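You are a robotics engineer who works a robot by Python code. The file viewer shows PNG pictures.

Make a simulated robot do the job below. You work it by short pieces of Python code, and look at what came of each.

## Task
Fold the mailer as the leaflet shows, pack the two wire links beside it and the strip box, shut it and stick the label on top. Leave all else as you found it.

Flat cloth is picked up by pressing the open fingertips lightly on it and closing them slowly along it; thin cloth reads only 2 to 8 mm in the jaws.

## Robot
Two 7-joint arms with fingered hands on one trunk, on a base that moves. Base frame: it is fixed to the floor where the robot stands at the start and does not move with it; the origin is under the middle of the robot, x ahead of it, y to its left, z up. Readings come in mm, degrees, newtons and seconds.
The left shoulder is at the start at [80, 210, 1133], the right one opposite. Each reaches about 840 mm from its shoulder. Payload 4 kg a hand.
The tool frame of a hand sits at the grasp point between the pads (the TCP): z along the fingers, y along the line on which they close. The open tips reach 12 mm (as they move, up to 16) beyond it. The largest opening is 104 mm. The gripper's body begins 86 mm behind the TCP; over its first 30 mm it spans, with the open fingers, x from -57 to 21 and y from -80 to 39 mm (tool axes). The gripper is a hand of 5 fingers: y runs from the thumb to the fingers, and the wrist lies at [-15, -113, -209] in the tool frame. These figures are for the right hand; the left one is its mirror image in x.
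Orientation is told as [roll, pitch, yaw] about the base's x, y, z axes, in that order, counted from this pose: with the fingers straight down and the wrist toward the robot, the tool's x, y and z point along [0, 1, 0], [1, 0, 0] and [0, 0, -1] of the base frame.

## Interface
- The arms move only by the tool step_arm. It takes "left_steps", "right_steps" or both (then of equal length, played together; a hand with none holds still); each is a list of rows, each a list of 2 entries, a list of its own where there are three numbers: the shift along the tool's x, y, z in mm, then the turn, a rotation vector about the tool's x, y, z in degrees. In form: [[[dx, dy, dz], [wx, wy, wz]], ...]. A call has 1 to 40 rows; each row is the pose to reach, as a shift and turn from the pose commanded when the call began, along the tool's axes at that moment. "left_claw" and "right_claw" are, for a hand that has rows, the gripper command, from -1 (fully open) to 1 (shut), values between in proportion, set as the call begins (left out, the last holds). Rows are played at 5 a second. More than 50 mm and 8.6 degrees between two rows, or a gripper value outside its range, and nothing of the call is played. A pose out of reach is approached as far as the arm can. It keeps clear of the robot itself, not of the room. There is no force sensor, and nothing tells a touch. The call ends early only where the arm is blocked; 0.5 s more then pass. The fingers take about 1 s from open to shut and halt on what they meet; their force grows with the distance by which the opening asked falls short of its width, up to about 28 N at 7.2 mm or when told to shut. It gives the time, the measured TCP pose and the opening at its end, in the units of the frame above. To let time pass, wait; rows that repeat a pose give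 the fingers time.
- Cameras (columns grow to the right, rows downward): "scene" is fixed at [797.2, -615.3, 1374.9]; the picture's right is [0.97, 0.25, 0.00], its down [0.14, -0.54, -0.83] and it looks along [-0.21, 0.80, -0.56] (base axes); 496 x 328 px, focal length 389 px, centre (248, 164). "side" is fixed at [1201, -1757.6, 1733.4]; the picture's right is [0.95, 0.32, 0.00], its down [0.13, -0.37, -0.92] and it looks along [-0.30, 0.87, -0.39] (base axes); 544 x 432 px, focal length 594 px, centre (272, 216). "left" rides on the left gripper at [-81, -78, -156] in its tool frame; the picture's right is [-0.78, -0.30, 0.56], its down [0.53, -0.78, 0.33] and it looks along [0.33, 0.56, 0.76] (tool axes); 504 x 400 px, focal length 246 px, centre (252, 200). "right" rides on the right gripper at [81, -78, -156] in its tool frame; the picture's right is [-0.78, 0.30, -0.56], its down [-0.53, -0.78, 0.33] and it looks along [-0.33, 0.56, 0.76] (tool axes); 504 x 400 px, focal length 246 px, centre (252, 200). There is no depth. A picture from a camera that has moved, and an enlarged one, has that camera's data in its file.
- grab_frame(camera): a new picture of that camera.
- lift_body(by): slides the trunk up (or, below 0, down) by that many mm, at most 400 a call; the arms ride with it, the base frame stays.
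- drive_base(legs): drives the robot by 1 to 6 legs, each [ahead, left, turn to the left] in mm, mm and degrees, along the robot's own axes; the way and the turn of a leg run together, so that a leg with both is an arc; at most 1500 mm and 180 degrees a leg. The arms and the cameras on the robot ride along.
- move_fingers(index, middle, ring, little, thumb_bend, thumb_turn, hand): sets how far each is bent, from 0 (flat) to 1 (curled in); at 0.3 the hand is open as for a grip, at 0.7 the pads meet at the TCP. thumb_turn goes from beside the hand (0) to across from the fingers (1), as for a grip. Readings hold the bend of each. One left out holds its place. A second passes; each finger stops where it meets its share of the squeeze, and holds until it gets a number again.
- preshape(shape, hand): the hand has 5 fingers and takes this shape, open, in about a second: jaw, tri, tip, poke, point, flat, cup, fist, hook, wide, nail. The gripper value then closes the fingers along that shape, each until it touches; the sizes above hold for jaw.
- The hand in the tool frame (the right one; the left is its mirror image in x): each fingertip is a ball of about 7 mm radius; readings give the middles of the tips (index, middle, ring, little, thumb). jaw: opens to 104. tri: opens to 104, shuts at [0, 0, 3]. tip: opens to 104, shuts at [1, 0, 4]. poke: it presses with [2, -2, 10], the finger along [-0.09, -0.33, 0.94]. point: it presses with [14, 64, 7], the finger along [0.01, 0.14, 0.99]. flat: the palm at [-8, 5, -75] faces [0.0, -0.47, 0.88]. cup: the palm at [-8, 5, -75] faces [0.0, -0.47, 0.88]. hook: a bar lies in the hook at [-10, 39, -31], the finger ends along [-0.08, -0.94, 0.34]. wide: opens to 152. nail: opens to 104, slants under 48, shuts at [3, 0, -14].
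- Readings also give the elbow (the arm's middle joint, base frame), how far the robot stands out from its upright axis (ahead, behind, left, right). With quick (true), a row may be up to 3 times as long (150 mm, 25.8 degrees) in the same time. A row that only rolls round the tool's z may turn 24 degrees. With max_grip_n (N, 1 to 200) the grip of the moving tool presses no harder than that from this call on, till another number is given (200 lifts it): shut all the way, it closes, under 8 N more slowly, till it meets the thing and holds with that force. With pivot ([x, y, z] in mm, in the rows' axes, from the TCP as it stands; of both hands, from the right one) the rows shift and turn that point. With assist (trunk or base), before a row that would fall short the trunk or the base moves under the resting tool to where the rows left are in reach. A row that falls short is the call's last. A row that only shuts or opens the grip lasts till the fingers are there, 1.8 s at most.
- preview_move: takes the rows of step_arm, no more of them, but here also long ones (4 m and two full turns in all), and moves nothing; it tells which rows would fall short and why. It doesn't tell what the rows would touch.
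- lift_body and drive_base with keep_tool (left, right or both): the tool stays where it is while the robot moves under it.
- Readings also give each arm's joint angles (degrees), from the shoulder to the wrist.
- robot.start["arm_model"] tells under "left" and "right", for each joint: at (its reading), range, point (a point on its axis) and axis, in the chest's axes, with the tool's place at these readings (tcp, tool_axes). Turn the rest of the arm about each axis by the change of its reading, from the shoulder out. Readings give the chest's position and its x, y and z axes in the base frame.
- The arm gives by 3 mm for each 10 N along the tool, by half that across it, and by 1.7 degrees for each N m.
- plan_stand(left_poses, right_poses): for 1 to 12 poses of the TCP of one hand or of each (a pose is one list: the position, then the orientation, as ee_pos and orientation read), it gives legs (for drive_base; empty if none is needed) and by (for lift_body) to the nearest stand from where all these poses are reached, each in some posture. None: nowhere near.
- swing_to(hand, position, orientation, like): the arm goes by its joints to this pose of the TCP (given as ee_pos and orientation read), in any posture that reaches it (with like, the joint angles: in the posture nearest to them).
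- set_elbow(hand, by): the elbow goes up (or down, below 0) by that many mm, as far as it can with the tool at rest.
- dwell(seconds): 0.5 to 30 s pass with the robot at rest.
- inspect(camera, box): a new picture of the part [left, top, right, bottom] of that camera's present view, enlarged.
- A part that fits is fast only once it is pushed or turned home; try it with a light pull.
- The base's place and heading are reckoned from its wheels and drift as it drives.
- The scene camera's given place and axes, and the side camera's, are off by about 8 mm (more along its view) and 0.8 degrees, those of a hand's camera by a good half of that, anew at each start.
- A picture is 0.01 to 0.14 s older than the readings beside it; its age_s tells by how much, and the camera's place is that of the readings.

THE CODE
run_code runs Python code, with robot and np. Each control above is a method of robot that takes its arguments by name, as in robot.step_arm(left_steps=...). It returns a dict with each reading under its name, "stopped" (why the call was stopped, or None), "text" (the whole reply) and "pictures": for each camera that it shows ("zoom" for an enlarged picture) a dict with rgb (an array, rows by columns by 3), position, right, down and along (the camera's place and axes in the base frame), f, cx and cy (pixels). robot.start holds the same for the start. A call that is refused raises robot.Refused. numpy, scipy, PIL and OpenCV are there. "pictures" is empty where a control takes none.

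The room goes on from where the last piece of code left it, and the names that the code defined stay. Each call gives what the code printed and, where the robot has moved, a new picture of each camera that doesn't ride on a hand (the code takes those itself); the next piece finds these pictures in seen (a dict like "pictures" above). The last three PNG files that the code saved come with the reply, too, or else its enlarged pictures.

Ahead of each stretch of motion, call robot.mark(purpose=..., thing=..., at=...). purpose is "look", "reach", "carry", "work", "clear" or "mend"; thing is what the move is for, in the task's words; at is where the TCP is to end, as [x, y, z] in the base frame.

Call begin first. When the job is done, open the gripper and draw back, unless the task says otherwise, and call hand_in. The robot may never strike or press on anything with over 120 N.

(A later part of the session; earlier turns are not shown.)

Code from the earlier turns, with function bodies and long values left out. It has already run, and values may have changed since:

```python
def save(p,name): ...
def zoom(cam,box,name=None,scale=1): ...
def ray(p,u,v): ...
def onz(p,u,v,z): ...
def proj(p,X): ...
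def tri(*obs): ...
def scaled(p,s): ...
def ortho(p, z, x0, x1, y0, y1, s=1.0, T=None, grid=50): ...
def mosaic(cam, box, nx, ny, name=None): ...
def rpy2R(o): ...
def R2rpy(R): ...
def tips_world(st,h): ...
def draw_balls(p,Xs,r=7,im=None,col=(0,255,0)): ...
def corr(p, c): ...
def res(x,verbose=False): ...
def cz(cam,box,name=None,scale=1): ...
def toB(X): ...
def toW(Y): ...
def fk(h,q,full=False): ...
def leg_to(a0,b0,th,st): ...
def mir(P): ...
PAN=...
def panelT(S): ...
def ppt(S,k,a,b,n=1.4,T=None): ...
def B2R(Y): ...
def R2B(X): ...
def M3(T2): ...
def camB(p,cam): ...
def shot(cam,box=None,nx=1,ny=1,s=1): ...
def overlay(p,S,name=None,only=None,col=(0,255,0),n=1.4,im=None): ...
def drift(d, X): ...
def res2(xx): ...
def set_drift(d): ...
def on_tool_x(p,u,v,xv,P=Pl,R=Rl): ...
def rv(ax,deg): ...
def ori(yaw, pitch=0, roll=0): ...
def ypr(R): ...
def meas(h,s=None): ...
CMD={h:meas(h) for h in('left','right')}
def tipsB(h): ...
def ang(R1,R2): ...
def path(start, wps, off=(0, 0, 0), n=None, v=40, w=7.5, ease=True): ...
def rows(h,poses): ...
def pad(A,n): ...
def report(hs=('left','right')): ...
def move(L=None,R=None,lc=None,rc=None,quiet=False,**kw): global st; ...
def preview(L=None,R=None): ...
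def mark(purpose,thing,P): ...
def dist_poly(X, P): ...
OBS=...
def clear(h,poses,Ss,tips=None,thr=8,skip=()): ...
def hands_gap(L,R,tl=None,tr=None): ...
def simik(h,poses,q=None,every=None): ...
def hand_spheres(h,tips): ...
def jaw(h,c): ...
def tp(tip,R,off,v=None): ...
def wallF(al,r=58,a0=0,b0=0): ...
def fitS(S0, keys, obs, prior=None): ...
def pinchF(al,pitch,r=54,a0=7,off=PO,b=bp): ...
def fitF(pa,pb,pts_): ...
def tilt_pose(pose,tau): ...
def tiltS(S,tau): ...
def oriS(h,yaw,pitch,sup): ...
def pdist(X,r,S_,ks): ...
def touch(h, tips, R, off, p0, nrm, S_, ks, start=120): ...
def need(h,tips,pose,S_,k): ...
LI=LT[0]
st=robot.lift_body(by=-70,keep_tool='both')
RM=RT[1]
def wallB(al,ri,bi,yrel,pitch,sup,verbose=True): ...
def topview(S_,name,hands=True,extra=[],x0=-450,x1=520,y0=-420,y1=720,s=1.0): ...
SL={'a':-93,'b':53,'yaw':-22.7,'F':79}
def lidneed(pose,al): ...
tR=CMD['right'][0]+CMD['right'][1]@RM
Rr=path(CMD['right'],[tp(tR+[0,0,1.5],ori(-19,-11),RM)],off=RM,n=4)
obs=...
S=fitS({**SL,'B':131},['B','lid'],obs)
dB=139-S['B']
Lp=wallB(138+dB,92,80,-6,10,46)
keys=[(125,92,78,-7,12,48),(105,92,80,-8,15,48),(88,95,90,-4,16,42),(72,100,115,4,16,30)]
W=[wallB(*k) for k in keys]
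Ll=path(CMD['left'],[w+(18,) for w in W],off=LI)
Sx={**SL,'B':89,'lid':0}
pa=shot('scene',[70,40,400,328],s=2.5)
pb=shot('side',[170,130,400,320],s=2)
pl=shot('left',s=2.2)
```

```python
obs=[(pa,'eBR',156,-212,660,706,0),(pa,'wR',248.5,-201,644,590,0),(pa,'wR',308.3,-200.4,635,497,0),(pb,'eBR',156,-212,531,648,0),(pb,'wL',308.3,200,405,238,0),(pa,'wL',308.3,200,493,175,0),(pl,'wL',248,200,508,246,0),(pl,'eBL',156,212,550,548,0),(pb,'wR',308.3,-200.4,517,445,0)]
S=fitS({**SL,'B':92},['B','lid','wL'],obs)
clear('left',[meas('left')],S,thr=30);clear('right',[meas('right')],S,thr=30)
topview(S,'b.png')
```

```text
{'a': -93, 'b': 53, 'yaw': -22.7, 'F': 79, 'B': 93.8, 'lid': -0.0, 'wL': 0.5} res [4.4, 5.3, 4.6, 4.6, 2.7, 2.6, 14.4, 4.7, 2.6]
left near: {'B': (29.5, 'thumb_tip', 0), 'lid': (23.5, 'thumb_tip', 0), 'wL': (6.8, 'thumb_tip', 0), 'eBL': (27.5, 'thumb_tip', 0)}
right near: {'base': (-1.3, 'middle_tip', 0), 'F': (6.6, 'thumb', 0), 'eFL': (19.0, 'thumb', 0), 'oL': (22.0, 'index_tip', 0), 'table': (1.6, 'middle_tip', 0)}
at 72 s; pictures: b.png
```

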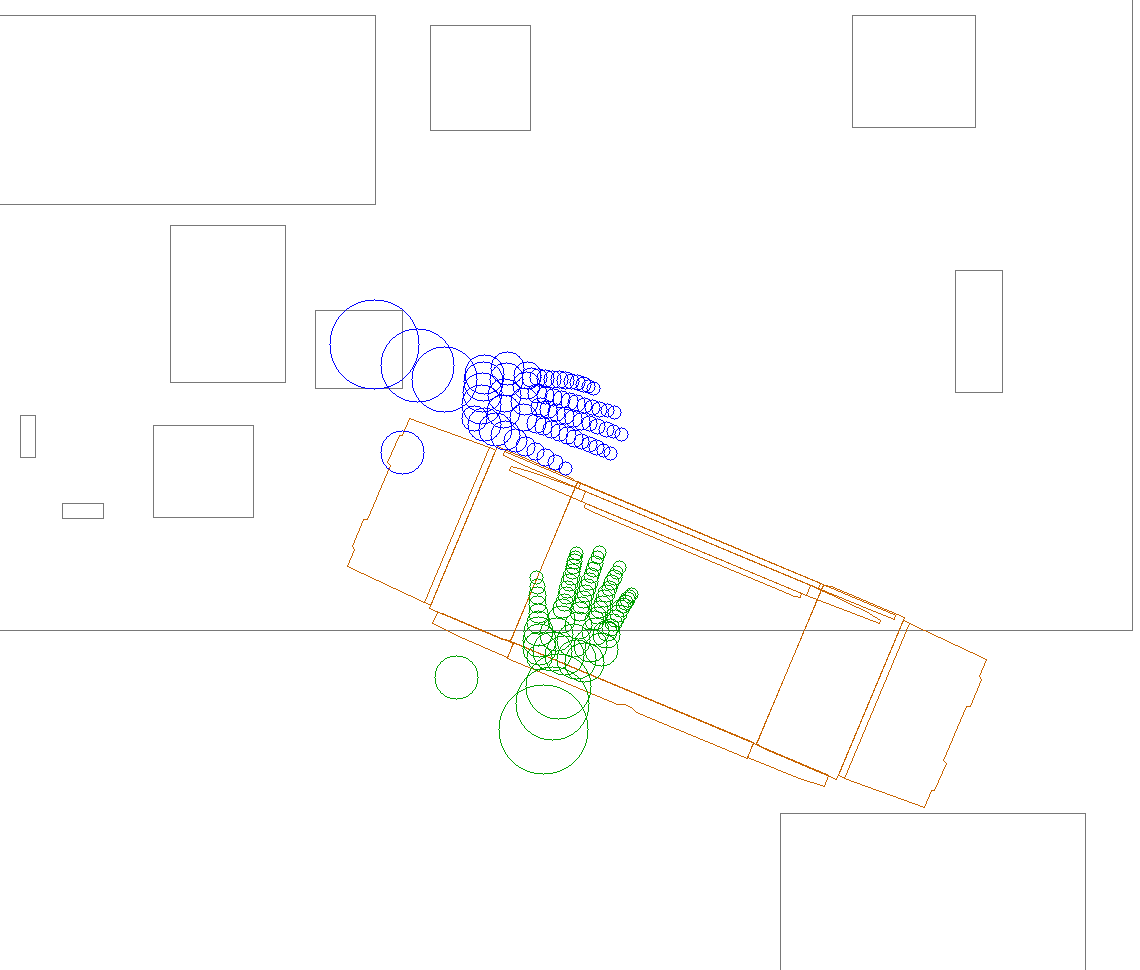

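```python
RT=np.array(st['right_fingertips']);LT=np.array(st['left_fingertips'])
RT=np.array([[11.6,95.9,-24.7],[-10.5,106.3,-20.3],[-33.3,97,-24.2],[-54,73,-32.8],[40,56.3,-47]]);RM=RT[1];RI=RT[0];LI=LT[0];LM=LT[1];print(LT)
def Su(u): return {'a':-93+35*u,'b':53+14*u,'yaw':-22.7*(1-u)+1.0*u,'F':80,'B':92}
def rpush(u,back=0):
    S_=Su(u);T=panelT(S_);R=ori(S_['yaw'],-15);p0=ppt(S_,'B',86.5+16,-88,0,T);n=T['B'][0][:,2].copy()
    pose,who,X=touch('right',RT,R,RM,p0,n,S_,['B'],start=60);return (pose[0]+n*back,R)
def lstop(u,back=0):
    S_=Su(u);T=panelT(S_);R=oriS('left',-104+6*u,0,25);p0=ppt(S_,'B',86.5+40,108,0,T);n=-T['B'][0][:,2]
    pose,who,X=touch('left',LT,R,LI,p0,n,S_,['B','eBL','lid','wL']);print(u,who,(X-T['base'][1])@T['base'][0]);return (pose[0]+n*back,R)
us=np.linspace(0,1,6)
Rw=[rpush(u) for u in us];Lw=[lstop(u) for u in us]
tR=CMD['right'][0]+CMD['right'][1]@RM
Ra=path(CMD['right'],[tp(tR+[0,0,20],ori(-19,-13),RM,12),rpush(0,14)+(35,)],off=RM)
La=path(CMD['left'],[lstop(0,4)],off=LI,n=len(Ra))
Rb=path(Ra[-1],[w+(12,) for w in Rw],off=RM);Lb=path(La[-1],[(Lw[0][0],Lw[0][1],1.5)]+Lw[1:],off=LI,n=len(Rb))
print(len(Ra),len(Rb))
clear('right',Ra[1:],Su(0),thr=14);clear('left',La,Su(0),thr=14)
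clear('right',Rw,[Su(u) for u in us],thr=14);clear('left',Lw,[Su(u) for u in us],thr=14)
o=simik('right',Ra+Rb);o=simik('left',La+Lb)
r=robot.preview_move(left_steps=rows('left',La+Lb),right_steps=rows('right',Ra+Rb));print(r['text'][:200])
```

```text
[[-12.1  97.1 -23.9]
 [ 11.1 105.5 -19.9]
 [ 33.2  97.3 -24.5]
 [ 55.2  75.5 -36. ]
 [-40.8  57.2 -46.8]]
0.0 thumb_tip [ 92.9 134.7  74.2]
0.2 thumb_tip [ 92.9 136.7  74.1]
0.4 thumb_tip [ 92.9 138.6  74. ]
0.6000000000000001 thumb_tip [ 92.9 140.5  74. ]
0.8 thumb_tip [ 92.9 142.2  73.9]
1.0 thumb_tip [ 92.9 143.7  73.8]
0 thumb_tip [ 92.9 134.7  74.2]
8 9
right near: {'base': (6.9, 'middle_tip', 6), 'table': (9.8, 'middle_tip', 6)}
left near: {'wL': (2.3, 'thumb_tip', 0), 'eBL': (3.5, 'thumb_tip', 5), 'B': (4.9, 'thumb_tip', 7), 'lid': (12.9, 'thumb_tip', 5)}
right near: {'base': (7.4, 'middle_tip', 5), 'B': (0.9, 'middle_tip', 5), 'table': (10.3, 'middle_tip', 5)}
left near: {'B': (1.3, 'thumb_tip', 0), 'lid': (12.7, 'thumb_tip', 0), 'wL': (8.5, 'thumb', 0), 'eBL': (-0.0, 'thumb_tip', 2)}
right 0 q [24.0, -28.0, -55.0, 102.0, -35.0, -63.0, 32.0] elb [-498.4  132.9 1031.8] wr [-200.4  172.7 1024.8] e 0.0
right 4 q [23.0, -28.0, -45.0, 107.0, -28.0, -65.0, 23.0] elb [-501.6  135.5 1034.2] wr [-201.   126.5 1037. ] e 0.0
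right 8 q [23.0, -23.0, -20.0, 111.0, -7.0, -67.0, -2.0] elb [-482.7  128.4 1023.7] wr [-210.6    1.1 1036.5] e 0.0
right 12 q [21.0, -15.0, -21.0, 106.0, -1.0, -70.0, -11.0] elb [-455.8   98.2 1007. ] wr [-178.5  -14.1 1036.7] e 0.001
right 16 q [20.0, -7.0, -22.0, 100.0, 5.0, -73.0, -20.0] elb [-424.6   68.   996. ] wr [-142.3  -27.  1036.7] e 0.001
left 0 q [2.0, 27.0, 9.0, 53.0, 46.0, -96.0, -74.0] elb [-123.3  395.  1015.5] wr [171.3 344.  983.1] e 0.001
left 4 q [0.0, 25.0, 7.0, 58.0, 41.0, -92.0, -70.0] elb [-133.1  395.  1011.7] wr [158.7 324.8 993.5] e 0.0
left 8 q [-1.0, 23.0, 5.0, 61.0, 36.0, -89.0, -67.0] elb [-141.4  395.2 1008.8] wr [146.1 307.6 999.4] e 0.0
left 12 q [-1.0, 23.0, 5.0, 62.0, 36.0, -89.0, -67.0] elb [-143.5  396.1 1008. ] wr [144.1 308.9 999.2] e 0.0
left 16 q [6.0, 14.0, 9.0, 73.0, 36.0, -94.0, -69.0] elb [-185.5  418.4  995.6] wr [113.7 389.5 998.9] e 0.0
every row is in reach
left fingertips at the last pose, as now bent (base frame): [[507.0, 112.0, 823.0], [524.0, 126.0, 811.0], [527.0, 149.0, 808.0], [519.0, 181.0, 814.0], [464.0, 112.0, 856.0]]
ri
at 72 s; pictures: scene, side
```

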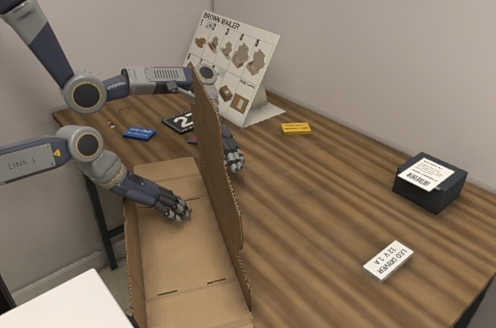

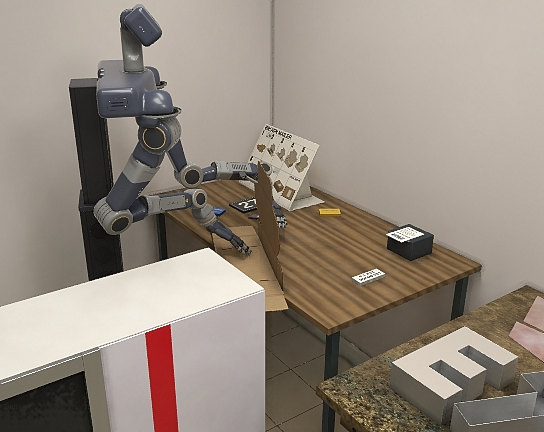

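```python
import inspect as _i
print(S)
report()
print(PAN)
print(len(La),len(Ra),len(Lb),len(Rb))
for l,r in zip(La+Lb,Ra+Rb): print(np.round(l[0]),np.round(ypr(l[1])),'|',np.round(r[0]),np.round(ypr(r[1])))
p=shot('scene',[70,40,400,328],s=2.5)
```

```text
{'a': -93, 'b': 53, 'yaw': -22.7, 'F': 79, 'B': 93.8, 'lid': -0.0, 'wL': 0.5}
left P [ 65.6 199.2 827.8] ypr [-95.3  12.5 -27.2] err [ 0.3 -1.2  0.5] 0.4 gap 0.1 q [3.0, 28.0, 10.0, 52.0, 47.0, -97.0, -75.0] elbow [-119.4  392.2 1016.5]
right P [-130.5  164.9  785.3] ypr [-18.8  -9.1  -0.1] err [1.3 0.  3.9] 1.9 gap 96.0 q [22.0, -29.0, -52.0, 100.0, -39.0, -58.0, 35.0] elbow [-505.7  133.5 1037. ]
t 72.5 stopped None chest z 1291.6
{'base': (None, None, None, [(-86.5, -133.5), (-86.5, 133.5), (86.5, 133.5), (86.5, -133.5)]), 'F': ('base', (-86.5, 0), (0, 1), [(-86.5, -130), (-174.2, -130), (-174.2, -10), (-164, -4), (-164, 4), (-174.2, 10), (-174.2, 130), (-86.5, 130)]), 'B': ('base', (86.5, 0), (0, -1), [(86.5, -130), (174.3, -130), (174.3, 130), (86.5, 130)]), 'lid': ('B', (174.3, 0), (0, -1), [(174.3, -122), (342, -122), (342, 122), (174.3, 122)]), 'tuck': ('lid', (342, 0), (0, -1), [(342, -117), (400, -117), (415, -111), (422, -96), (422, 96), (415, 111), (400, 117), (342, 117)]), 'wL': ('lid', (0, 122), (1, 0), [(176, 122), (178, 136), (186, 154), (197, 166), (215, 181), (248, 200), (308, 200), (336, 122)]), 'wR': ('lid', (0, -122), (-1, 0), [(176, -122), (178, -136), (186, -154), (197, -166), (215, -181), (248, -200), (308, -200), (336, -122)]), 'eBL': ('B', (0, 130), (1, 0), [(89, 130), (89, 207), (93, 212), (156, 212), (168, 186), (171.5, 130)]), 'eBR': ('B', (0, -130), (-1, 0), [(89, -130), (89, -207), (93, -212), (156, -212), (168, -186), (171.5, -130)]), 'eFL': ('F', (0, 130), (1, 0), [(-89, 130), (-89,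 207), (-93, 212), (-156, 212), (-168, 186), (-171.5, 130)]), 'eFR': ('F', (0, -130), (-1, 0), [(-89, -130), (-89, -207), (-93, -212), (-156, -212), (-168, -186), (-171.5, -130)]), 'oL': ('base', (0, 133.5), (1, 0), [(-86, 133.5), (-88, 141), (-88, 221), (88, 221), (88, 141), (86, 133.5)]), 'sL': ('oL', (0, 221), (1, 0), [(-84, 221), (-84, 228), (84, 228), (84, 221)]), 'iL': ('sL', (0, 228), (1, 0), [(-84, 228), (-80.6, 312.3), (-62, 312.3), (-60, 315.5), (-31, 315.5), (-29, 312.3), (29, 312.3), (31, 315.5), (60, 315.5), (62, 312.3), (80.6, 312.3), (84, 228)]), 'oR': ('base', (0, -133.5), (-1, 0), [(-86, -133.5), (-88, -141), (-88, -221), (88, -221), (88, -141), (86, -133.5)]), 'sR': ('oR', (0, -221), (-1, 0), [(-84, -221), (-84, -228), (84, -228), (84, -221)]), 'iR': ('sR', (0, -228), (-1, 0), [(-84, -228), (-80.6, -312.3), (-62, -312.3), (-60, -315.5), (-31, -315.5), (-29, -312.3), (29, -312.3), (31, -315.5), (60, -315.5), (62, -312.3), (80.6, -312.3), (84, -228)])}
8 8 9 9
[ 66. 201. 824.] [-94.  11. -26.] | [-132.  165.  797.] [-19. -12.   0.]
[ 67. 201. 820.] [-93.   9. -25.] | [-132.  165.  805.] [-19. -13.   0.]
[ 67. 201. 817.] [-92.   7. -24.] | [-132.  160.  806.] [-20. -13.   0.]
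[ 68. 201. 814.] [-91.   5. -23.] | [-135.  145.  806.] [-20. -14.   0.]
[ 69. 201. 811.] [-90.   3. -22.] | [-140.  119.  807.] [-21. -14.   0.]
[ 69. 201. 807.] [-89.   1. -21.] | [-147.   86.  806.] [-21. -14.   0.]
[ 69. 201. 804.] [-88.  -1. -20.] | [-155.   45.  806.] [-22. -15.   0.]
[ 70. 200. 801.] [-87.  -3. -19.] | [-164.   -1.  805.] [-23. -15.   0.]
[ 68. 200. 801.] [-87.  -3. -19.] | [-154.   -6.  805.] [-23. -15.   0.]
[ 67. 201. 801.] [-87.  -3. -19.] | [-145.   -8.  805.] [-20. -15.   0.]
[ 67. 201. 801.] [-87.  -3. -19.] | [-137.   -9.  805.] [-17. -15.   0.]
[ 66. 201. 801.] [-87.  -3. -19.] | [-129.  -10.  805.] [-14. -15.   0.]
[ 66. 202. 801.] [-87.  -3. -19.] | [-121.  -10.  805.] [-11. -15.   0.]
[ 65. 216. 801.] [-86.  -3. -19.] | [-113.  -11.  805.] [ -8. -15.   0.]
[ 62. 236. 801.] [-85.  -3. -19.] | [-104.  -11.  805.] [ -5. -15.   0.]
[ 56. 256. 801.] [-83.  -3. -19.] | [-96. -11. 805.] [ -2. -15.   0.]
[ 47. 275. 801.] [-81.  -3. -19.] | [-87. -11. 805.] [  1. -15.   0.]
at 72 s; pictures: 307_zoom.png
```

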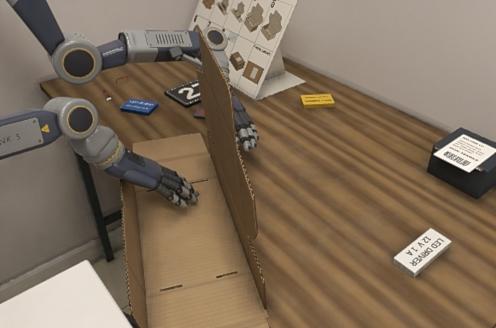

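```python
p1=shot('scene',[195,20,300,110],s=2)
p2=shot('side',[130,110,430,340],s=2)
p3=shot('scene',s=2)
import glob
print(sorted(glob.glob('*.png'))[-40:])
```

```text
['a.png', 'b.png', 'c.png']
at 72 s; pictures: 308_zoom.png, 309_zoom.png
```

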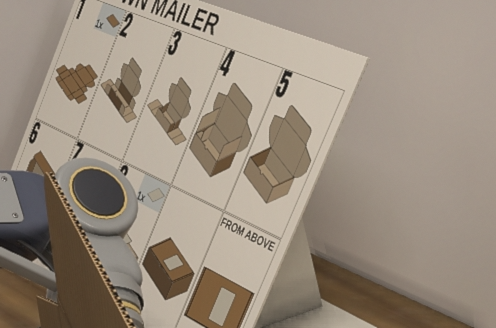

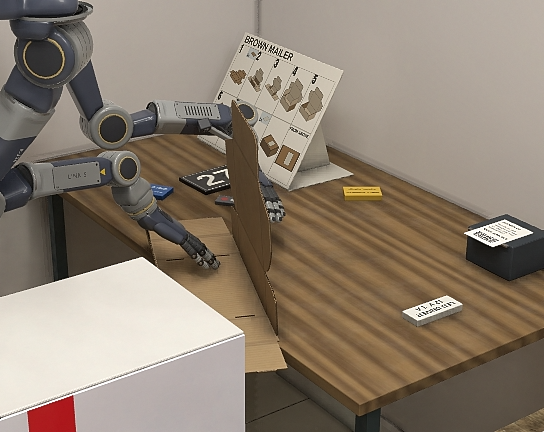

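```python
mark('carry','mailer',Rb[-1][0])
move(La+Lb,Ra+Rb)
p=shot('scene',[70,40,400,328],s=2.5)
ps=shot('side',[170,130,400,320],s=2)
S1=dict(S);S1.update(Su(1))
overlay(p,S1,'a.png');overlay(ps,S1,'b.png')
```

```text
left P [ 46.1 274.9 801.3] ypr [-81.2  -2.5 -18.8] err [-1.4  0.1  0.8] 0.3 gap 0.1 q [6.0, 13.0, 9.0, 74.0, 36.0, -95.0, -69.0] elbow [-184.7  415.7  995.6]
right P [-87.7  -9.7 804.2] ypr [  1.1 -15.2   0. ] err [-0.6  1.3 -0.8] 0.2 gap 96.0 q [20.0, -7.0, -22.0, 100.0, 5.0, -73.0, -20.0] elbow [-425.    66.8  995.1]
t 76.4 stopped None chest z 1292.2
at 76 s; pictures: scene, side, a.png, b.png
```

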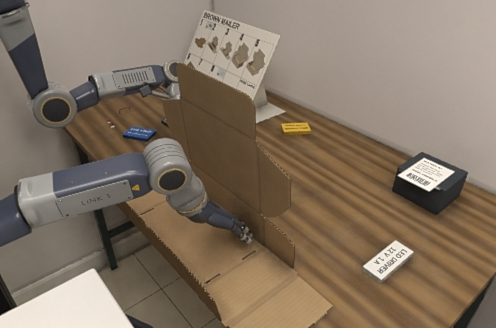

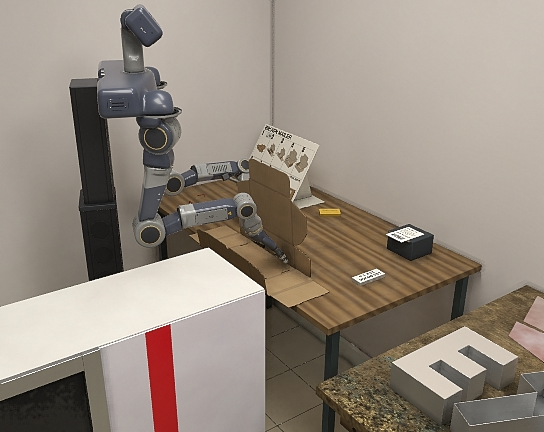

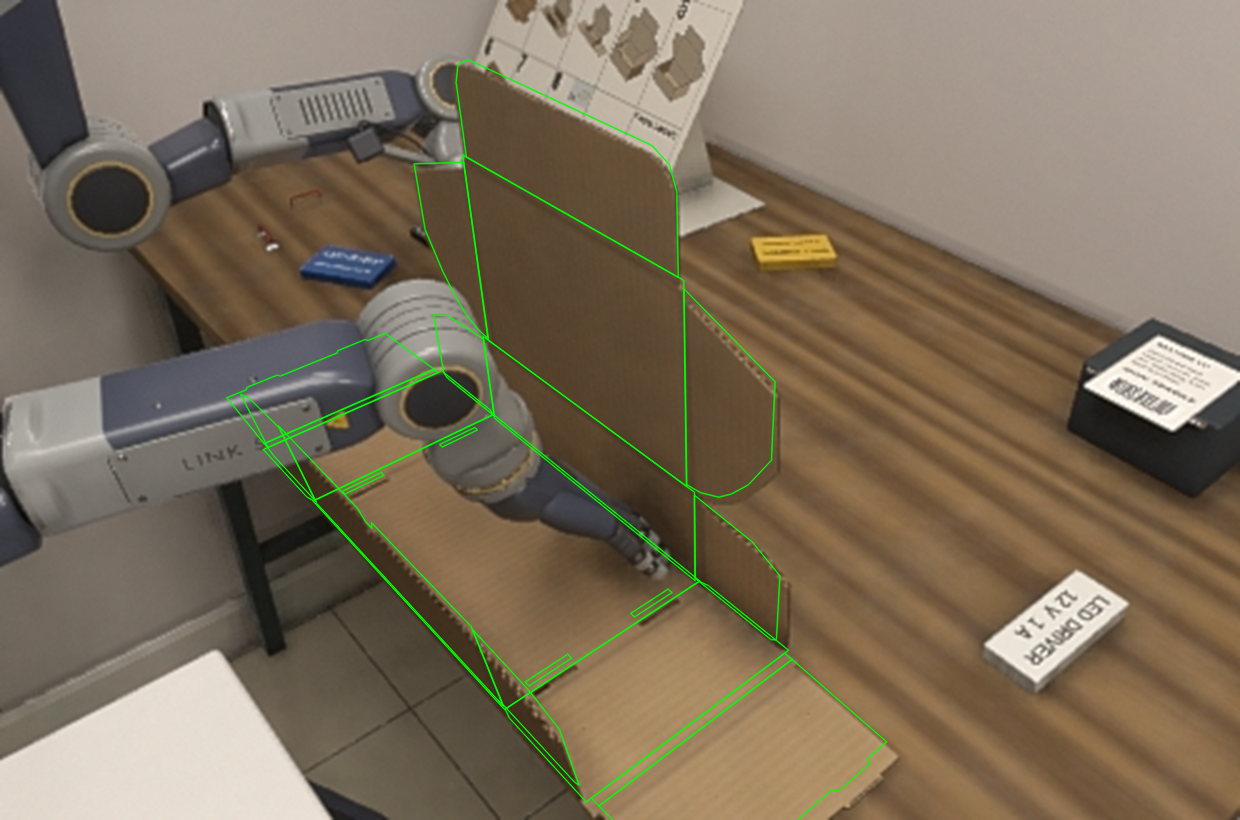

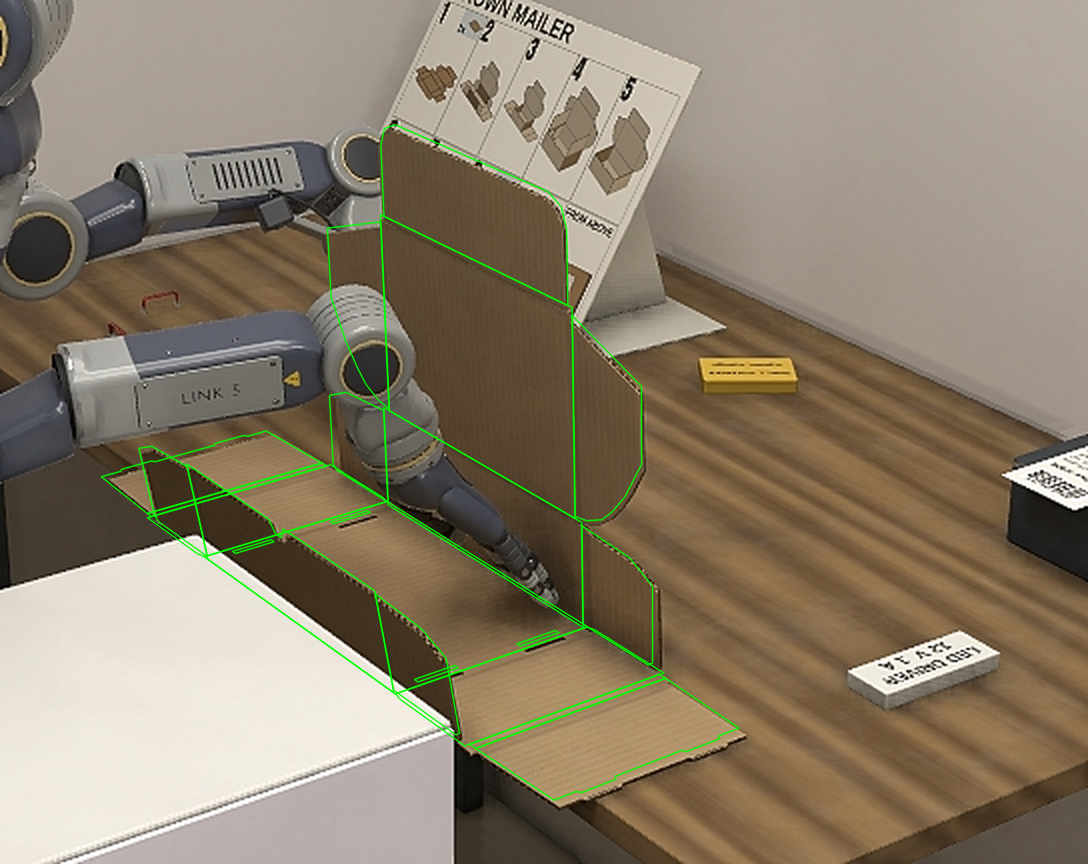

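```python
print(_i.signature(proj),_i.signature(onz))
obs=[(p,'iR',80.6,-312.3,897,755),(p,'base',63.5,-126.4,678,600),(p,'base',28,-126.4,641,622),(p,'base',-28,-126.4,576,665),(p,'base',-63.5,-126.4,533,692),
(ps,'iR',80.6,-312.3,746,735),(ps,'iR',-80.6,-312.3,561,805),(ps,'base',63.5,126.4,377,518),(ps,'base',28,126.4,340,526),(ps,'base',63.5,-126.4,566,638),(ps,'base',28,-126.4,526,648),(ps,'iL',-80.6,312.3,109,481)]
S2=fitS(S1,['a','b','yaw'],obs)
print(S2)
if isinstance(S2,tuple): S2=S2[0]
overlay(p,S2,'a.png');overlay(ps,S2,'b.png')
pl=shot('left',s=2.2);overlay(pl,S2,'c.png')
```

```text
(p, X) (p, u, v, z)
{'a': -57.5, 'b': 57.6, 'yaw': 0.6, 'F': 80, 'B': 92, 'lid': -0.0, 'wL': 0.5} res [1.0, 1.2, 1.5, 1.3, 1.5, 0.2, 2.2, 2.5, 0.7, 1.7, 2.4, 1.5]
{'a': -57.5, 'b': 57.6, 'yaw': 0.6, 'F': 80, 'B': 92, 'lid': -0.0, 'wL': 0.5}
at 76 s; pictures: a.png, b.png, c.png
```

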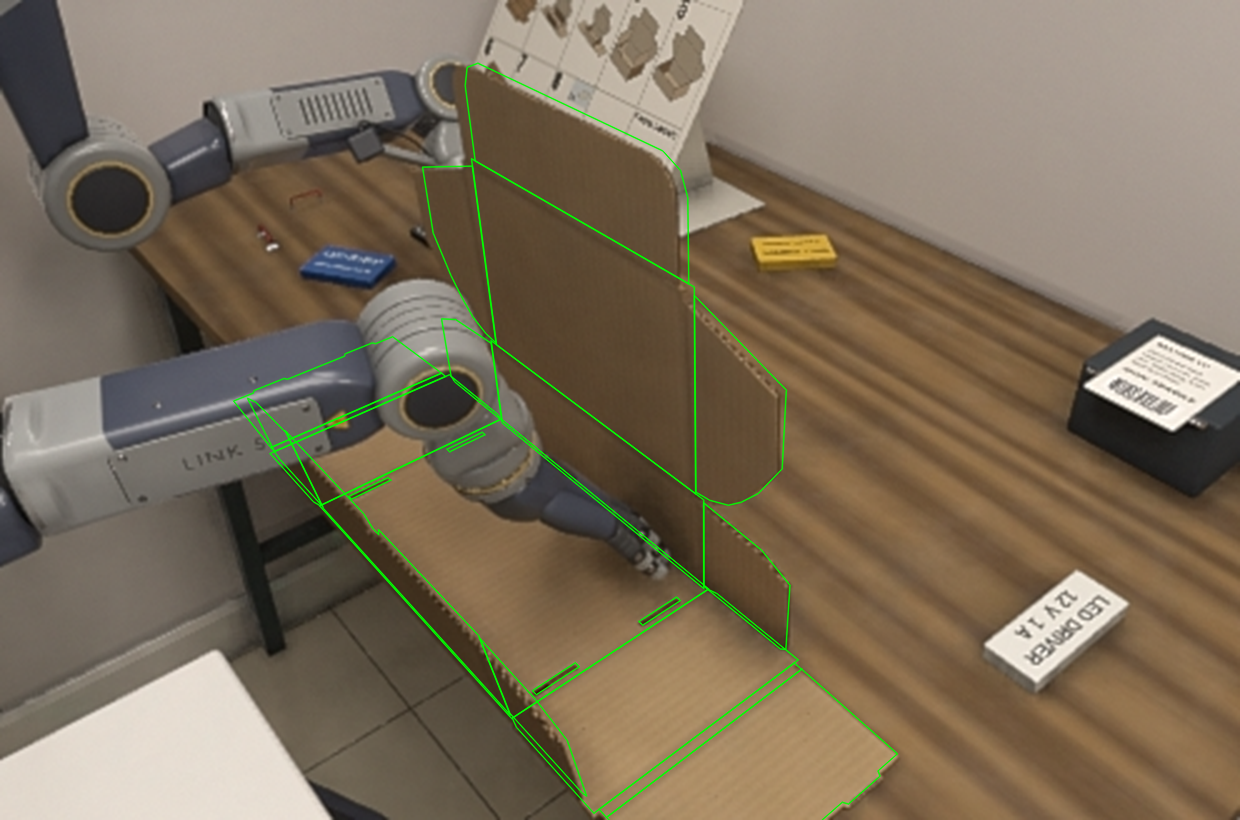

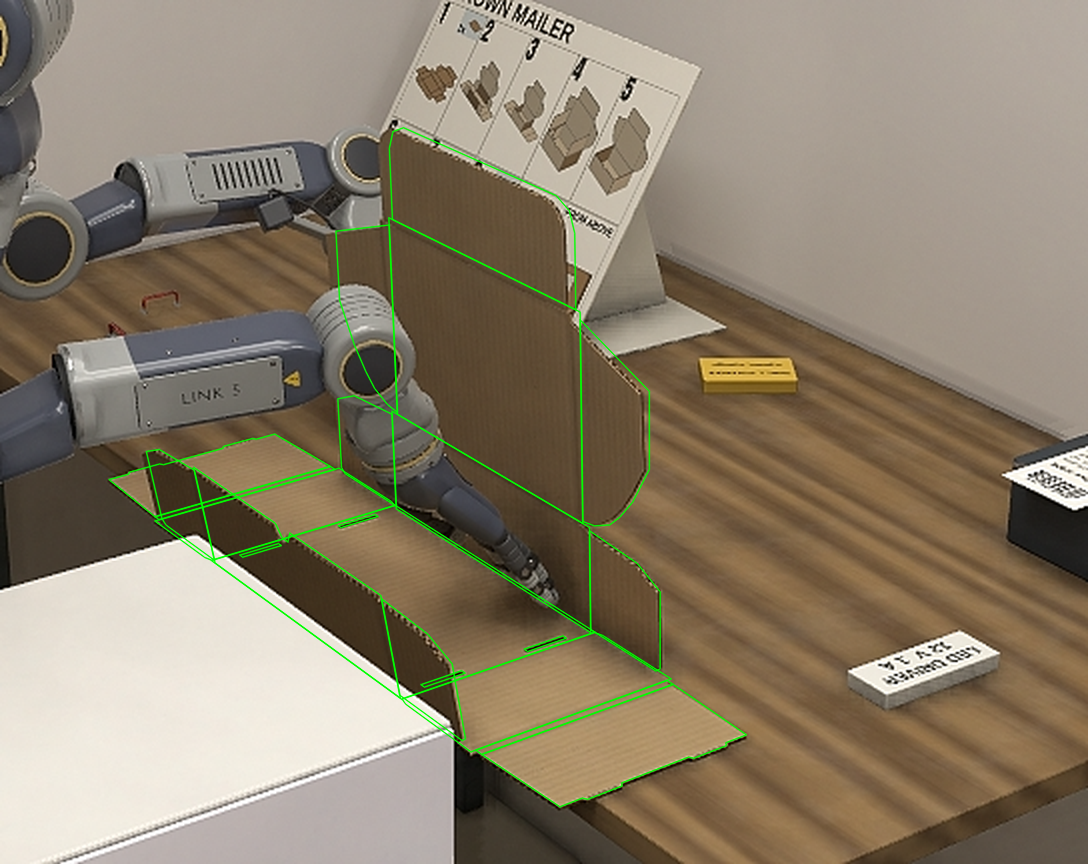

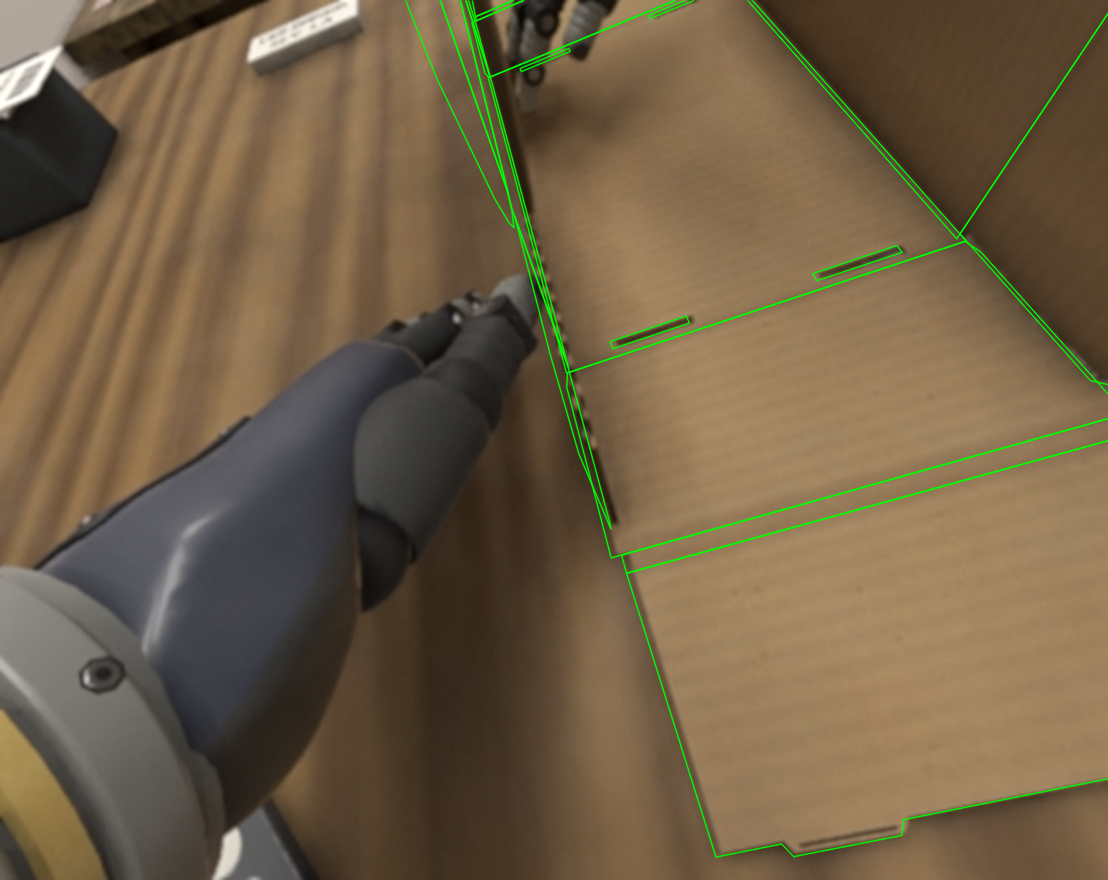

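```python
S=dict(S2);S['B']=93.8;S['wL']=0
hs=hand_spheres('left',LT)
print(type(hs),len(hs))
try:
    print(np.round(hs[0],0).tolist(),np.round(hs[1],0).tolist(), hs[2] if len(hs)>2 else None)
except Exception as e: print(e,hs)
import dis,io
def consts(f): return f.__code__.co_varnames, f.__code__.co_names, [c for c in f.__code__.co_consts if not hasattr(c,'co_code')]
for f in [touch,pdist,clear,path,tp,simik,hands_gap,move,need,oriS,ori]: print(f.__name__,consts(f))
print(OBS)
```

```text
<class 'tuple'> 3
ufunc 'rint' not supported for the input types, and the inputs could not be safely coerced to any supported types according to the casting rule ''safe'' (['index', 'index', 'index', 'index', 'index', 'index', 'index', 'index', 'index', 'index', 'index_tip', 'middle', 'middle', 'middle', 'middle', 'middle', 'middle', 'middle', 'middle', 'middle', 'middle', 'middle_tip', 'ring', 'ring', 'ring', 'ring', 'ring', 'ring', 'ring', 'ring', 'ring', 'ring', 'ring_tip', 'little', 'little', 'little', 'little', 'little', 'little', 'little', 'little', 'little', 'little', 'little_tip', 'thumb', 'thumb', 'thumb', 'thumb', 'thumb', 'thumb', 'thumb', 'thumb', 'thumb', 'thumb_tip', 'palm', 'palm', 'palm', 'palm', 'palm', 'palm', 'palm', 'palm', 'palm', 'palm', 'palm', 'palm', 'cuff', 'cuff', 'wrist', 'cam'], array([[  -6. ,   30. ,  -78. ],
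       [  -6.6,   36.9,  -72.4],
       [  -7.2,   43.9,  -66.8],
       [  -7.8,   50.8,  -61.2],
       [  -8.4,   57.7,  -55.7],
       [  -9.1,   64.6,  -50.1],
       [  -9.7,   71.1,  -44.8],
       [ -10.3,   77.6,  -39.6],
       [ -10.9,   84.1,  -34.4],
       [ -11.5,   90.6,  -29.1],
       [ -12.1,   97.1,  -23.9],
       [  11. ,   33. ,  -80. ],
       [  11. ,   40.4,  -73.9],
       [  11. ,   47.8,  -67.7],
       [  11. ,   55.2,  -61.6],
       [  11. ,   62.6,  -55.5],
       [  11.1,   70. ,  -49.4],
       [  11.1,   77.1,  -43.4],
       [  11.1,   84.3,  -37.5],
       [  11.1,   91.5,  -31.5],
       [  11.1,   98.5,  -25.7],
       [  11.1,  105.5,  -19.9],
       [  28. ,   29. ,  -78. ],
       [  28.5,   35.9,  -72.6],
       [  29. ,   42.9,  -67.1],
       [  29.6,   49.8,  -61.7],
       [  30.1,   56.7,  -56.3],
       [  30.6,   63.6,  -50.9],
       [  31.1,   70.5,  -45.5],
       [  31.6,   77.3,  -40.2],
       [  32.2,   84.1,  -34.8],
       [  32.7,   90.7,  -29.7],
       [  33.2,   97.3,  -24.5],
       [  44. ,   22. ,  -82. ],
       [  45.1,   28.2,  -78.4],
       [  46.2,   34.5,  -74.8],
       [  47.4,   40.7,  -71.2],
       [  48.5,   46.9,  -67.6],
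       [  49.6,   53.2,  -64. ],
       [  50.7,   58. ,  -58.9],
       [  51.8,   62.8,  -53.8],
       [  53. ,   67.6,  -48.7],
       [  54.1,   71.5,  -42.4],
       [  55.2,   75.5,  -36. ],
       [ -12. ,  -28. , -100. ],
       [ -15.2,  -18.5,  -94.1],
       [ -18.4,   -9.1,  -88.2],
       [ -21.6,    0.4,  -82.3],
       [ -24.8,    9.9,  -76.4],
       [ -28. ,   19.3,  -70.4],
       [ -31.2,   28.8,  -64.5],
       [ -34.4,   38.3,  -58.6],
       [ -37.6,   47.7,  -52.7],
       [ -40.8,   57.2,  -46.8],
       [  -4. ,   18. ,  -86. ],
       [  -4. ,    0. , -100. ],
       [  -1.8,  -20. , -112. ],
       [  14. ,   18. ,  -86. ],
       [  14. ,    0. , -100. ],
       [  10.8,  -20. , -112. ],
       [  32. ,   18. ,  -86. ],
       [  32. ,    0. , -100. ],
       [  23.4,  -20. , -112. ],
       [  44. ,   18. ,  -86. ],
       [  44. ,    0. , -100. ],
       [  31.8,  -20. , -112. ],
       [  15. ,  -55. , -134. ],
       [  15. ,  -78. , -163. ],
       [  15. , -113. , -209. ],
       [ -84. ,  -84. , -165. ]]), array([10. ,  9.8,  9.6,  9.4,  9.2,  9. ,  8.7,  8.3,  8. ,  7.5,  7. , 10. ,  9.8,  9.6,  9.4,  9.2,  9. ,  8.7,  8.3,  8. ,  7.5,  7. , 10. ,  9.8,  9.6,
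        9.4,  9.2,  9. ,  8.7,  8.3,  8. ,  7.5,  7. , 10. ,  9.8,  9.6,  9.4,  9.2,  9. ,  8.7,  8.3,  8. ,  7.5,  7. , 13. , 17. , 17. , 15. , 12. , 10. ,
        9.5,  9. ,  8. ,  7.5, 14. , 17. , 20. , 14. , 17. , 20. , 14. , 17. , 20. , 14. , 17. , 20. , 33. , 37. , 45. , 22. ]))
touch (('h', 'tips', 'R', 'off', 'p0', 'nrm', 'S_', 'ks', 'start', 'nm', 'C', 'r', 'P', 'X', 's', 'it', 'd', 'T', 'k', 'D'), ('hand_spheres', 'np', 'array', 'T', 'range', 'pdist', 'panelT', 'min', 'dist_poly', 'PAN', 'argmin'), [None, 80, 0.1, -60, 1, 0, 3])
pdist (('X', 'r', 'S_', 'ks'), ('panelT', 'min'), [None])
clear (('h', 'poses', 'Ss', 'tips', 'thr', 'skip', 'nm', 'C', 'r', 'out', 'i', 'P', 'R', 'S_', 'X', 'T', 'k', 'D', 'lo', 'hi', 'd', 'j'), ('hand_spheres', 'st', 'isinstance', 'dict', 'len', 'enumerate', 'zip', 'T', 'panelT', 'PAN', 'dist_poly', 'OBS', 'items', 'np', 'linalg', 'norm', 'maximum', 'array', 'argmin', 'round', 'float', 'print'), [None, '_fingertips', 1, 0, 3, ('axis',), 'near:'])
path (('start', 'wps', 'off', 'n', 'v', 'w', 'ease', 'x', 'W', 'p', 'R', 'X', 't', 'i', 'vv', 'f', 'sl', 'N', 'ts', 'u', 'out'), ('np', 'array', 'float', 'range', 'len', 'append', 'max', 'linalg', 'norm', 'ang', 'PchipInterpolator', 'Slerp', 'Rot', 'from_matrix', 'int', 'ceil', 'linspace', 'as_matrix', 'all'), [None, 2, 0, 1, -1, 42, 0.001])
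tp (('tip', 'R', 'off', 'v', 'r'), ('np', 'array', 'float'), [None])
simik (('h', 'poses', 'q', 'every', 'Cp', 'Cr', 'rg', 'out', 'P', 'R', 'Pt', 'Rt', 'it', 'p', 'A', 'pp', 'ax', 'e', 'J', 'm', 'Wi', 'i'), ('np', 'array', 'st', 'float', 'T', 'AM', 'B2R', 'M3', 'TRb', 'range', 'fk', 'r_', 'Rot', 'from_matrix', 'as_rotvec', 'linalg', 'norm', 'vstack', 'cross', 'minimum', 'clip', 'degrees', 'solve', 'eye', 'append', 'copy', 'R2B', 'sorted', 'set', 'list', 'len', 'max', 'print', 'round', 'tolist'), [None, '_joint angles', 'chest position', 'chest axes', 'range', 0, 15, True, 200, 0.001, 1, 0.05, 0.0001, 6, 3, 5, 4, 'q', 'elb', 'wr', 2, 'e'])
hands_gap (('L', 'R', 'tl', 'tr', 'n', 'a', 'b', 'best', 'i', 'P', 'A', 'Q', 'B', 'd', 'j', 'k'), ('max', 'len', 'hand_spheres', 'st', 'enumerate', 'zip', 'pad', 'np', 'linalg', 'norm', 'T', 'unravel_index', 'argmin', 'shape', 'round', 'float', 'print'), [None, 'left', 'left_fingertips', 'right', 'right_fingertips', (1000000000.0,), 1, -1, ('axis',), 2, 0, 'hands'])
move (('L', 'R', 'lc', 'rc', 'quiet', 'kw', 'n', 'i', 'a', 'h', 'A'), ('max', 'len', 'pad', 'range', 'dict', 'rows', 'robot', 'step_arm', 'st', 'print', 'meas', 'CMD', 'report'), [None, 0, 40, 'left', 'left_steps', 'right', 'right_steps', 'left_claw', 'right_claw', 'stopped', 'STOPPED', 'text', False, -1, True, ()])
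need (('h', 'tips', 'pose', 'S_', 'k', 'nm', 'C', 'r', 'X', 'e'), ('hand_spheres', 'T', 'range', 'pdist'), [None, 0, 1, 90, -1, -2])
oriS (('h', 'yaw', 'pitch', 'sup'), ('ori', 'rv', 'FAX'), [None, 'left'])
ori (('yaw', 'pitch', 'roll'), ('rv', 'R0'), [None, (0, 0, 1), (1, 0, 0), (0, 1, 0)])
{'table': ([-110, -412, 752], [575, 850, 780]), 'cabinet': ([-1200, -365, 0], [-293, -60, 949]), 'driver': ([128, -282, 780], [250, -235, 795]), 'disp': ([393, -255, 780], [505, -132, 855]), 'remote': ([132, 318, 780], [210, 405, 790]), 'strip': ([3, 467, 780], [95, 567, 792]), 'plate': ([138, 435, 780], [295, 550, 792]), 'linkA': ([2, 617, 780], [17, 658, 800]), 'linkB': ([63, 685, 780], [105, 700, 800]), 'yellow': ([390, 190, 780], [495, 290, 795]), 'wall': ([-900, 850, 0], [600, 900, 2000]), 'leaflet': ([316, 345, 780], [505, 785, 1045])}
at 76 s; pictures: none, as the robot has not moved
```

```python
def bx(a,b,z,S_=None):
    S_=S_ or S; c,s=np.cos(np.radians(S_['yaw'])),np.sin(np.radians(S_['yaw']))
    return np.array([S_['a']+c*a-s*b,S_['b']+s*a+c*b,z])
def tobox(P,S_=None):
    S_=S_ or S; c,s=np.cos(np.radians(S_['yaw'])),np.sin(np.radians(S_['yaw']))
    d=np.array(P,float)-[S_['a'],S_['b'],0]
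    return np.array([c*d[0]+s*d[1],-s*d[0]+c*d[1],d[2]])
def hd(h,tips,pose,S_,ks):
    nm,C,r=hand_spheres(h,tips); X=pose[0]+C@pose[1].T; T=panelT(S_)
    D=np.array([dist_poly(X,T[k],PAN[k][3]) for k in ks]).min(0)
    return D,r,nm
nm,C,r=hand_spheres('left',LT)
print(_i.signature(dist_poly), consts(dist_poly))
X=CMD['left'][0]+C@CMD['left'][1].T
print(pdist(X,r,S,['eBL']))
print(touch('left',LT,ori(-100,-12,0),LM,ppt(S,'eBL',115,188,-1.5),np.array([1,0,0.]),S,['eBL']))
print(LT,LM,RM)
```

```text
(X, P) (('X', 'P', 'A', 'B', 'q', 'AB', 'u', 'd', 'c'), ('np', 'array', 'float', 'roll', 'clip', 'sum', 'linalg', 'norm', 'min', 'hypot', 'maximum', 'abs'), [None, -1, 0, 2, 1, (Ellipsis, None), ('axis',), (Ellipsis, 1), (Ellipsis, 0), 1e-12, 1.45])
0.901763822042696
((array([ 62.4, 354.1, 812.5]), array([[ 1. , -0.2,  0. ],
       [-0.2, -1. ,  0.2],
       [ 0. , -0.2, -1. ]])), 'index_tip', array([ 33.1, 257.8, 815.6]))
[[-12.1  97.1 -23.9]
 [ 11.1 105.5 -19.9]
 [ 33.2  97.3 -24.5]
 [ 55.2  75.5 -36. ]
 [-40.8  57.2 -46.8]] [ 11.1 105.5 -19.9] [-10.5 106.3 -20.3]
at 76 s; pictures: none, as the robot has not moved
```

```python
def pn(S_,k):
    return (ppt(S_,k,*PAN[k][3][0],1)-ppt(S_,k,*PAN[k][3][0],0))
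def withS(S_,**kw):
    d=dict(S_);d.update(kw);return d
def ear_path(h,k,ths,yaws,pitches,us,hs,S_,rolls=None,show=True,gap=0):
    tips,off=(LT,LM) if h=='left' else (RT,RM)
    sa=1 if k[1]=='B' else -1; sb=1 if k[2]=='L' else -1
    out=[];Ss=[]
    for i,th in enumerate(ths):
        Sx=withS(S_,**{k:th})
        R=oriS(h,yaws[i]+S_['yaw'],pitches[i],0 if rolls is None else rolls[i])
        p0=ppt(Sx,k,sa*(86.5+hs[i]),sb*(130+us[i]),-1.5); nrm=-pn(Sx,k)
        pose,nm,c=touch(h,tips,R,off,p0,nrm,Sx,[k],60)
        T=panelT(Sx)[k]
        if show:
            e0=ppt(Sx,k,sa*86.5,sb*130,0); eu=ppt(Sx,k,sa*86.5,sb*131,0)-e0
            print(th,nm,'u',round(float((c-e0)@eu)),'z',round(c[2]),'tip',np.round(tobox(pose[0]+R@off,S_)))
        out.append((pose[0]+gap*nrm,R));Ss.append(Sx)
    return out,Ss
ths=np.array([0,15,30,45,60,75,90,105,118,130,140.])
I=lambda xs,ys,t=ths: np.interp(t,xs,ys)
EB,SB=ear_path('left','eBL',ths,I([0,90,140],[-92,-52,-22]),I([0,60,140],[-8,-17,-17]),I([0,140],[56,56]),I([0,140],[30,35]),S)
clear('left',EB,SB,tips=LT,skip=('eBL',))
simik('left',EB,every=2)
EF,SF=ear_path('left','eFL',ths,I([0,45,90,140],[-15,-38,-65,-92]),I([0,60,140],[-15,-17,-17]),I([0,140],[52,52]),I([0,140],[58,58]),withS(S,eBL=91))
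clear('left',EF,SF,tips=LT,skip=('eFL',))
simik('left',EF,every=2)
Rpin=tp(bx(38,-5,779.5),ori(0,-14,0),RM)
clear('right',[Rpin],[S],tips=RT,skip=('base','table'),thr=15)
hands_gap(EB,[Rpin],LT,RT);hands_gap(EF,[Rpin],LT,RT)
```

```text
0.0 index_tip u 65 z 819 tip [115. 186. 813.]
15.0 index_tip u 67 z 818 tip [ 98. 192. 813.]
30.0 index_tip u 70 z 818 tip [ 80. 192. 812.]
45.0 index_tip u 73 z 818 tip [ 63. 188. 812.]
60.0 index_tip u 75 z 817 tip [ 48. 178. 811.]
75.0 index_tip u 77 z 817 tip [ 36. 164. 811.]
90.0 index_tip u 78 z 817 tip [ 28. 147. 811.]
105.0 index_tip u 79 z 818 tip [ 26. 130. 811.]
118.0 index_tip u 79 z 818 tip [ 29. 115. 812.]
130.0 index_tip u 80 z 819 tip [ 34. 102. 813.]
140.0 index_tip u 80 z 820 tip [ 41.  93. 814.]
left near: {}
left 0 q [12.0, 4.0, 9.0, 90.0, 28.0, -94.0, -90.0] elb [-233.5  430.6  991.7] wr [  64.5  435.1 1031.4] e 0.0
left 2 q [9.0, -10.0, 6.0, 105.0, 25.0, -87.0, -73.0] elb [-307.5  445.4 1000.8] wr [ -11.   420.6 1044.5] e 0.0
left 4 q [6.0, -22.0, -4.0, 114.0, 13.0, -80.0, -48.0] elb [-359.1  465.9 1020.5] wr [ -74.1  377.1 1056.2] e 0.0
left 6 q [6.0, -27.0, -18.0, 116.0, -1.0, -72.0, -22.0] elb [-383.3  478.1 1034.7] wr [-123.7  328.  1056. ] e 0.0
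left 8 q [10.0, -25.0, -38.0, 112.0, -19.0, -72.0, 11.0] elb [-371.   470.1 1026.8] wr [-154.5  263.8 1057. ] e 0.0
left 10 q [17.0, -16.0, -56.0, 105.0, -25.0, -80.0, 36.0] elb [-326.3  455.7 1006.8] wr [-159.5  211.  1058.6] e 0.0
0.0 ring_tip u 75 z 844 tip [-105.  182.  837.]
15.0 middle_tip u 52 z 839 tip [-91. 182. 839.]
30.0 middle_tip u 52 z 842 tip [-78. 179. 842.]
45.0 middle_tip u 52 z 844 tip [-66. 173. 844.]
60.0 middle_tip u 52 z 846 tip [-56. 163. 846.]
75.0 index_tip u 29 z 853 tip [-50. 153. 847.]
90.0 index_tip u 30 z 854 tip [-45. 142. 848.]
105.0 index_tip u 30 z 854 tip [-43. 131. 848.]
118.0 index_tip u 31 z 854 tip [-44. 120. 848.]
130.0 index_tip u 32 z 854 tip [-46. 111. 848.]
140.0 index_tip u 32 z 853 tip [-49. 103. 847.]
left near: {}
left 0 q [9.0, -64.0, -44.0, 117.0, -60.0, -52.0, 47.0] elb [-502.4  502.  1173.6] wr [-321.1  282.6 1076.6] e 0.0
left 2 q [4.0, -59.0, -35.0, 125.0, -37.0, -53.0, 18.0] elb [-487.5  517.3 1152.5] wr [-273.1  317.9 1084.2] e 0.0
left 4 q [-3.0, -47.0, -25.0, 128.0, -17.0, -64.0, -5.0] elb [-445.5  532.  1101.7] wr [-219.1  334.6 1090.8] e 0.0
left 6 q [-9.0, -35.0, -14.0, 127.0, 0.0, -75.0, -25.0] elb [-396.9  531.  1058.5] wr [-167.4  339.8 1092.7] e 0.0
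left 8 q [-12.0, -25.0, -8.0, 123.0, 10.0, -83.0, -40.0] elb [-355.1  514.1 1028.7] wr [-126.7  329.6 1093. ] e 0.0
left 10 q [-14.0, -18.0, -6.0, 119.0, 14.0, -89.0, -51.0] elb [-324.   497.3 1012.3] wr [ -99.5  314.  1092.1] e 0.0
right near: {}
hands (-1.5, 'cam', 'wrist', 10)
hands (53.4, 'middle_tip', 'thumb', 10)
at 76 s; pictures: none, as the robot has not moved
```

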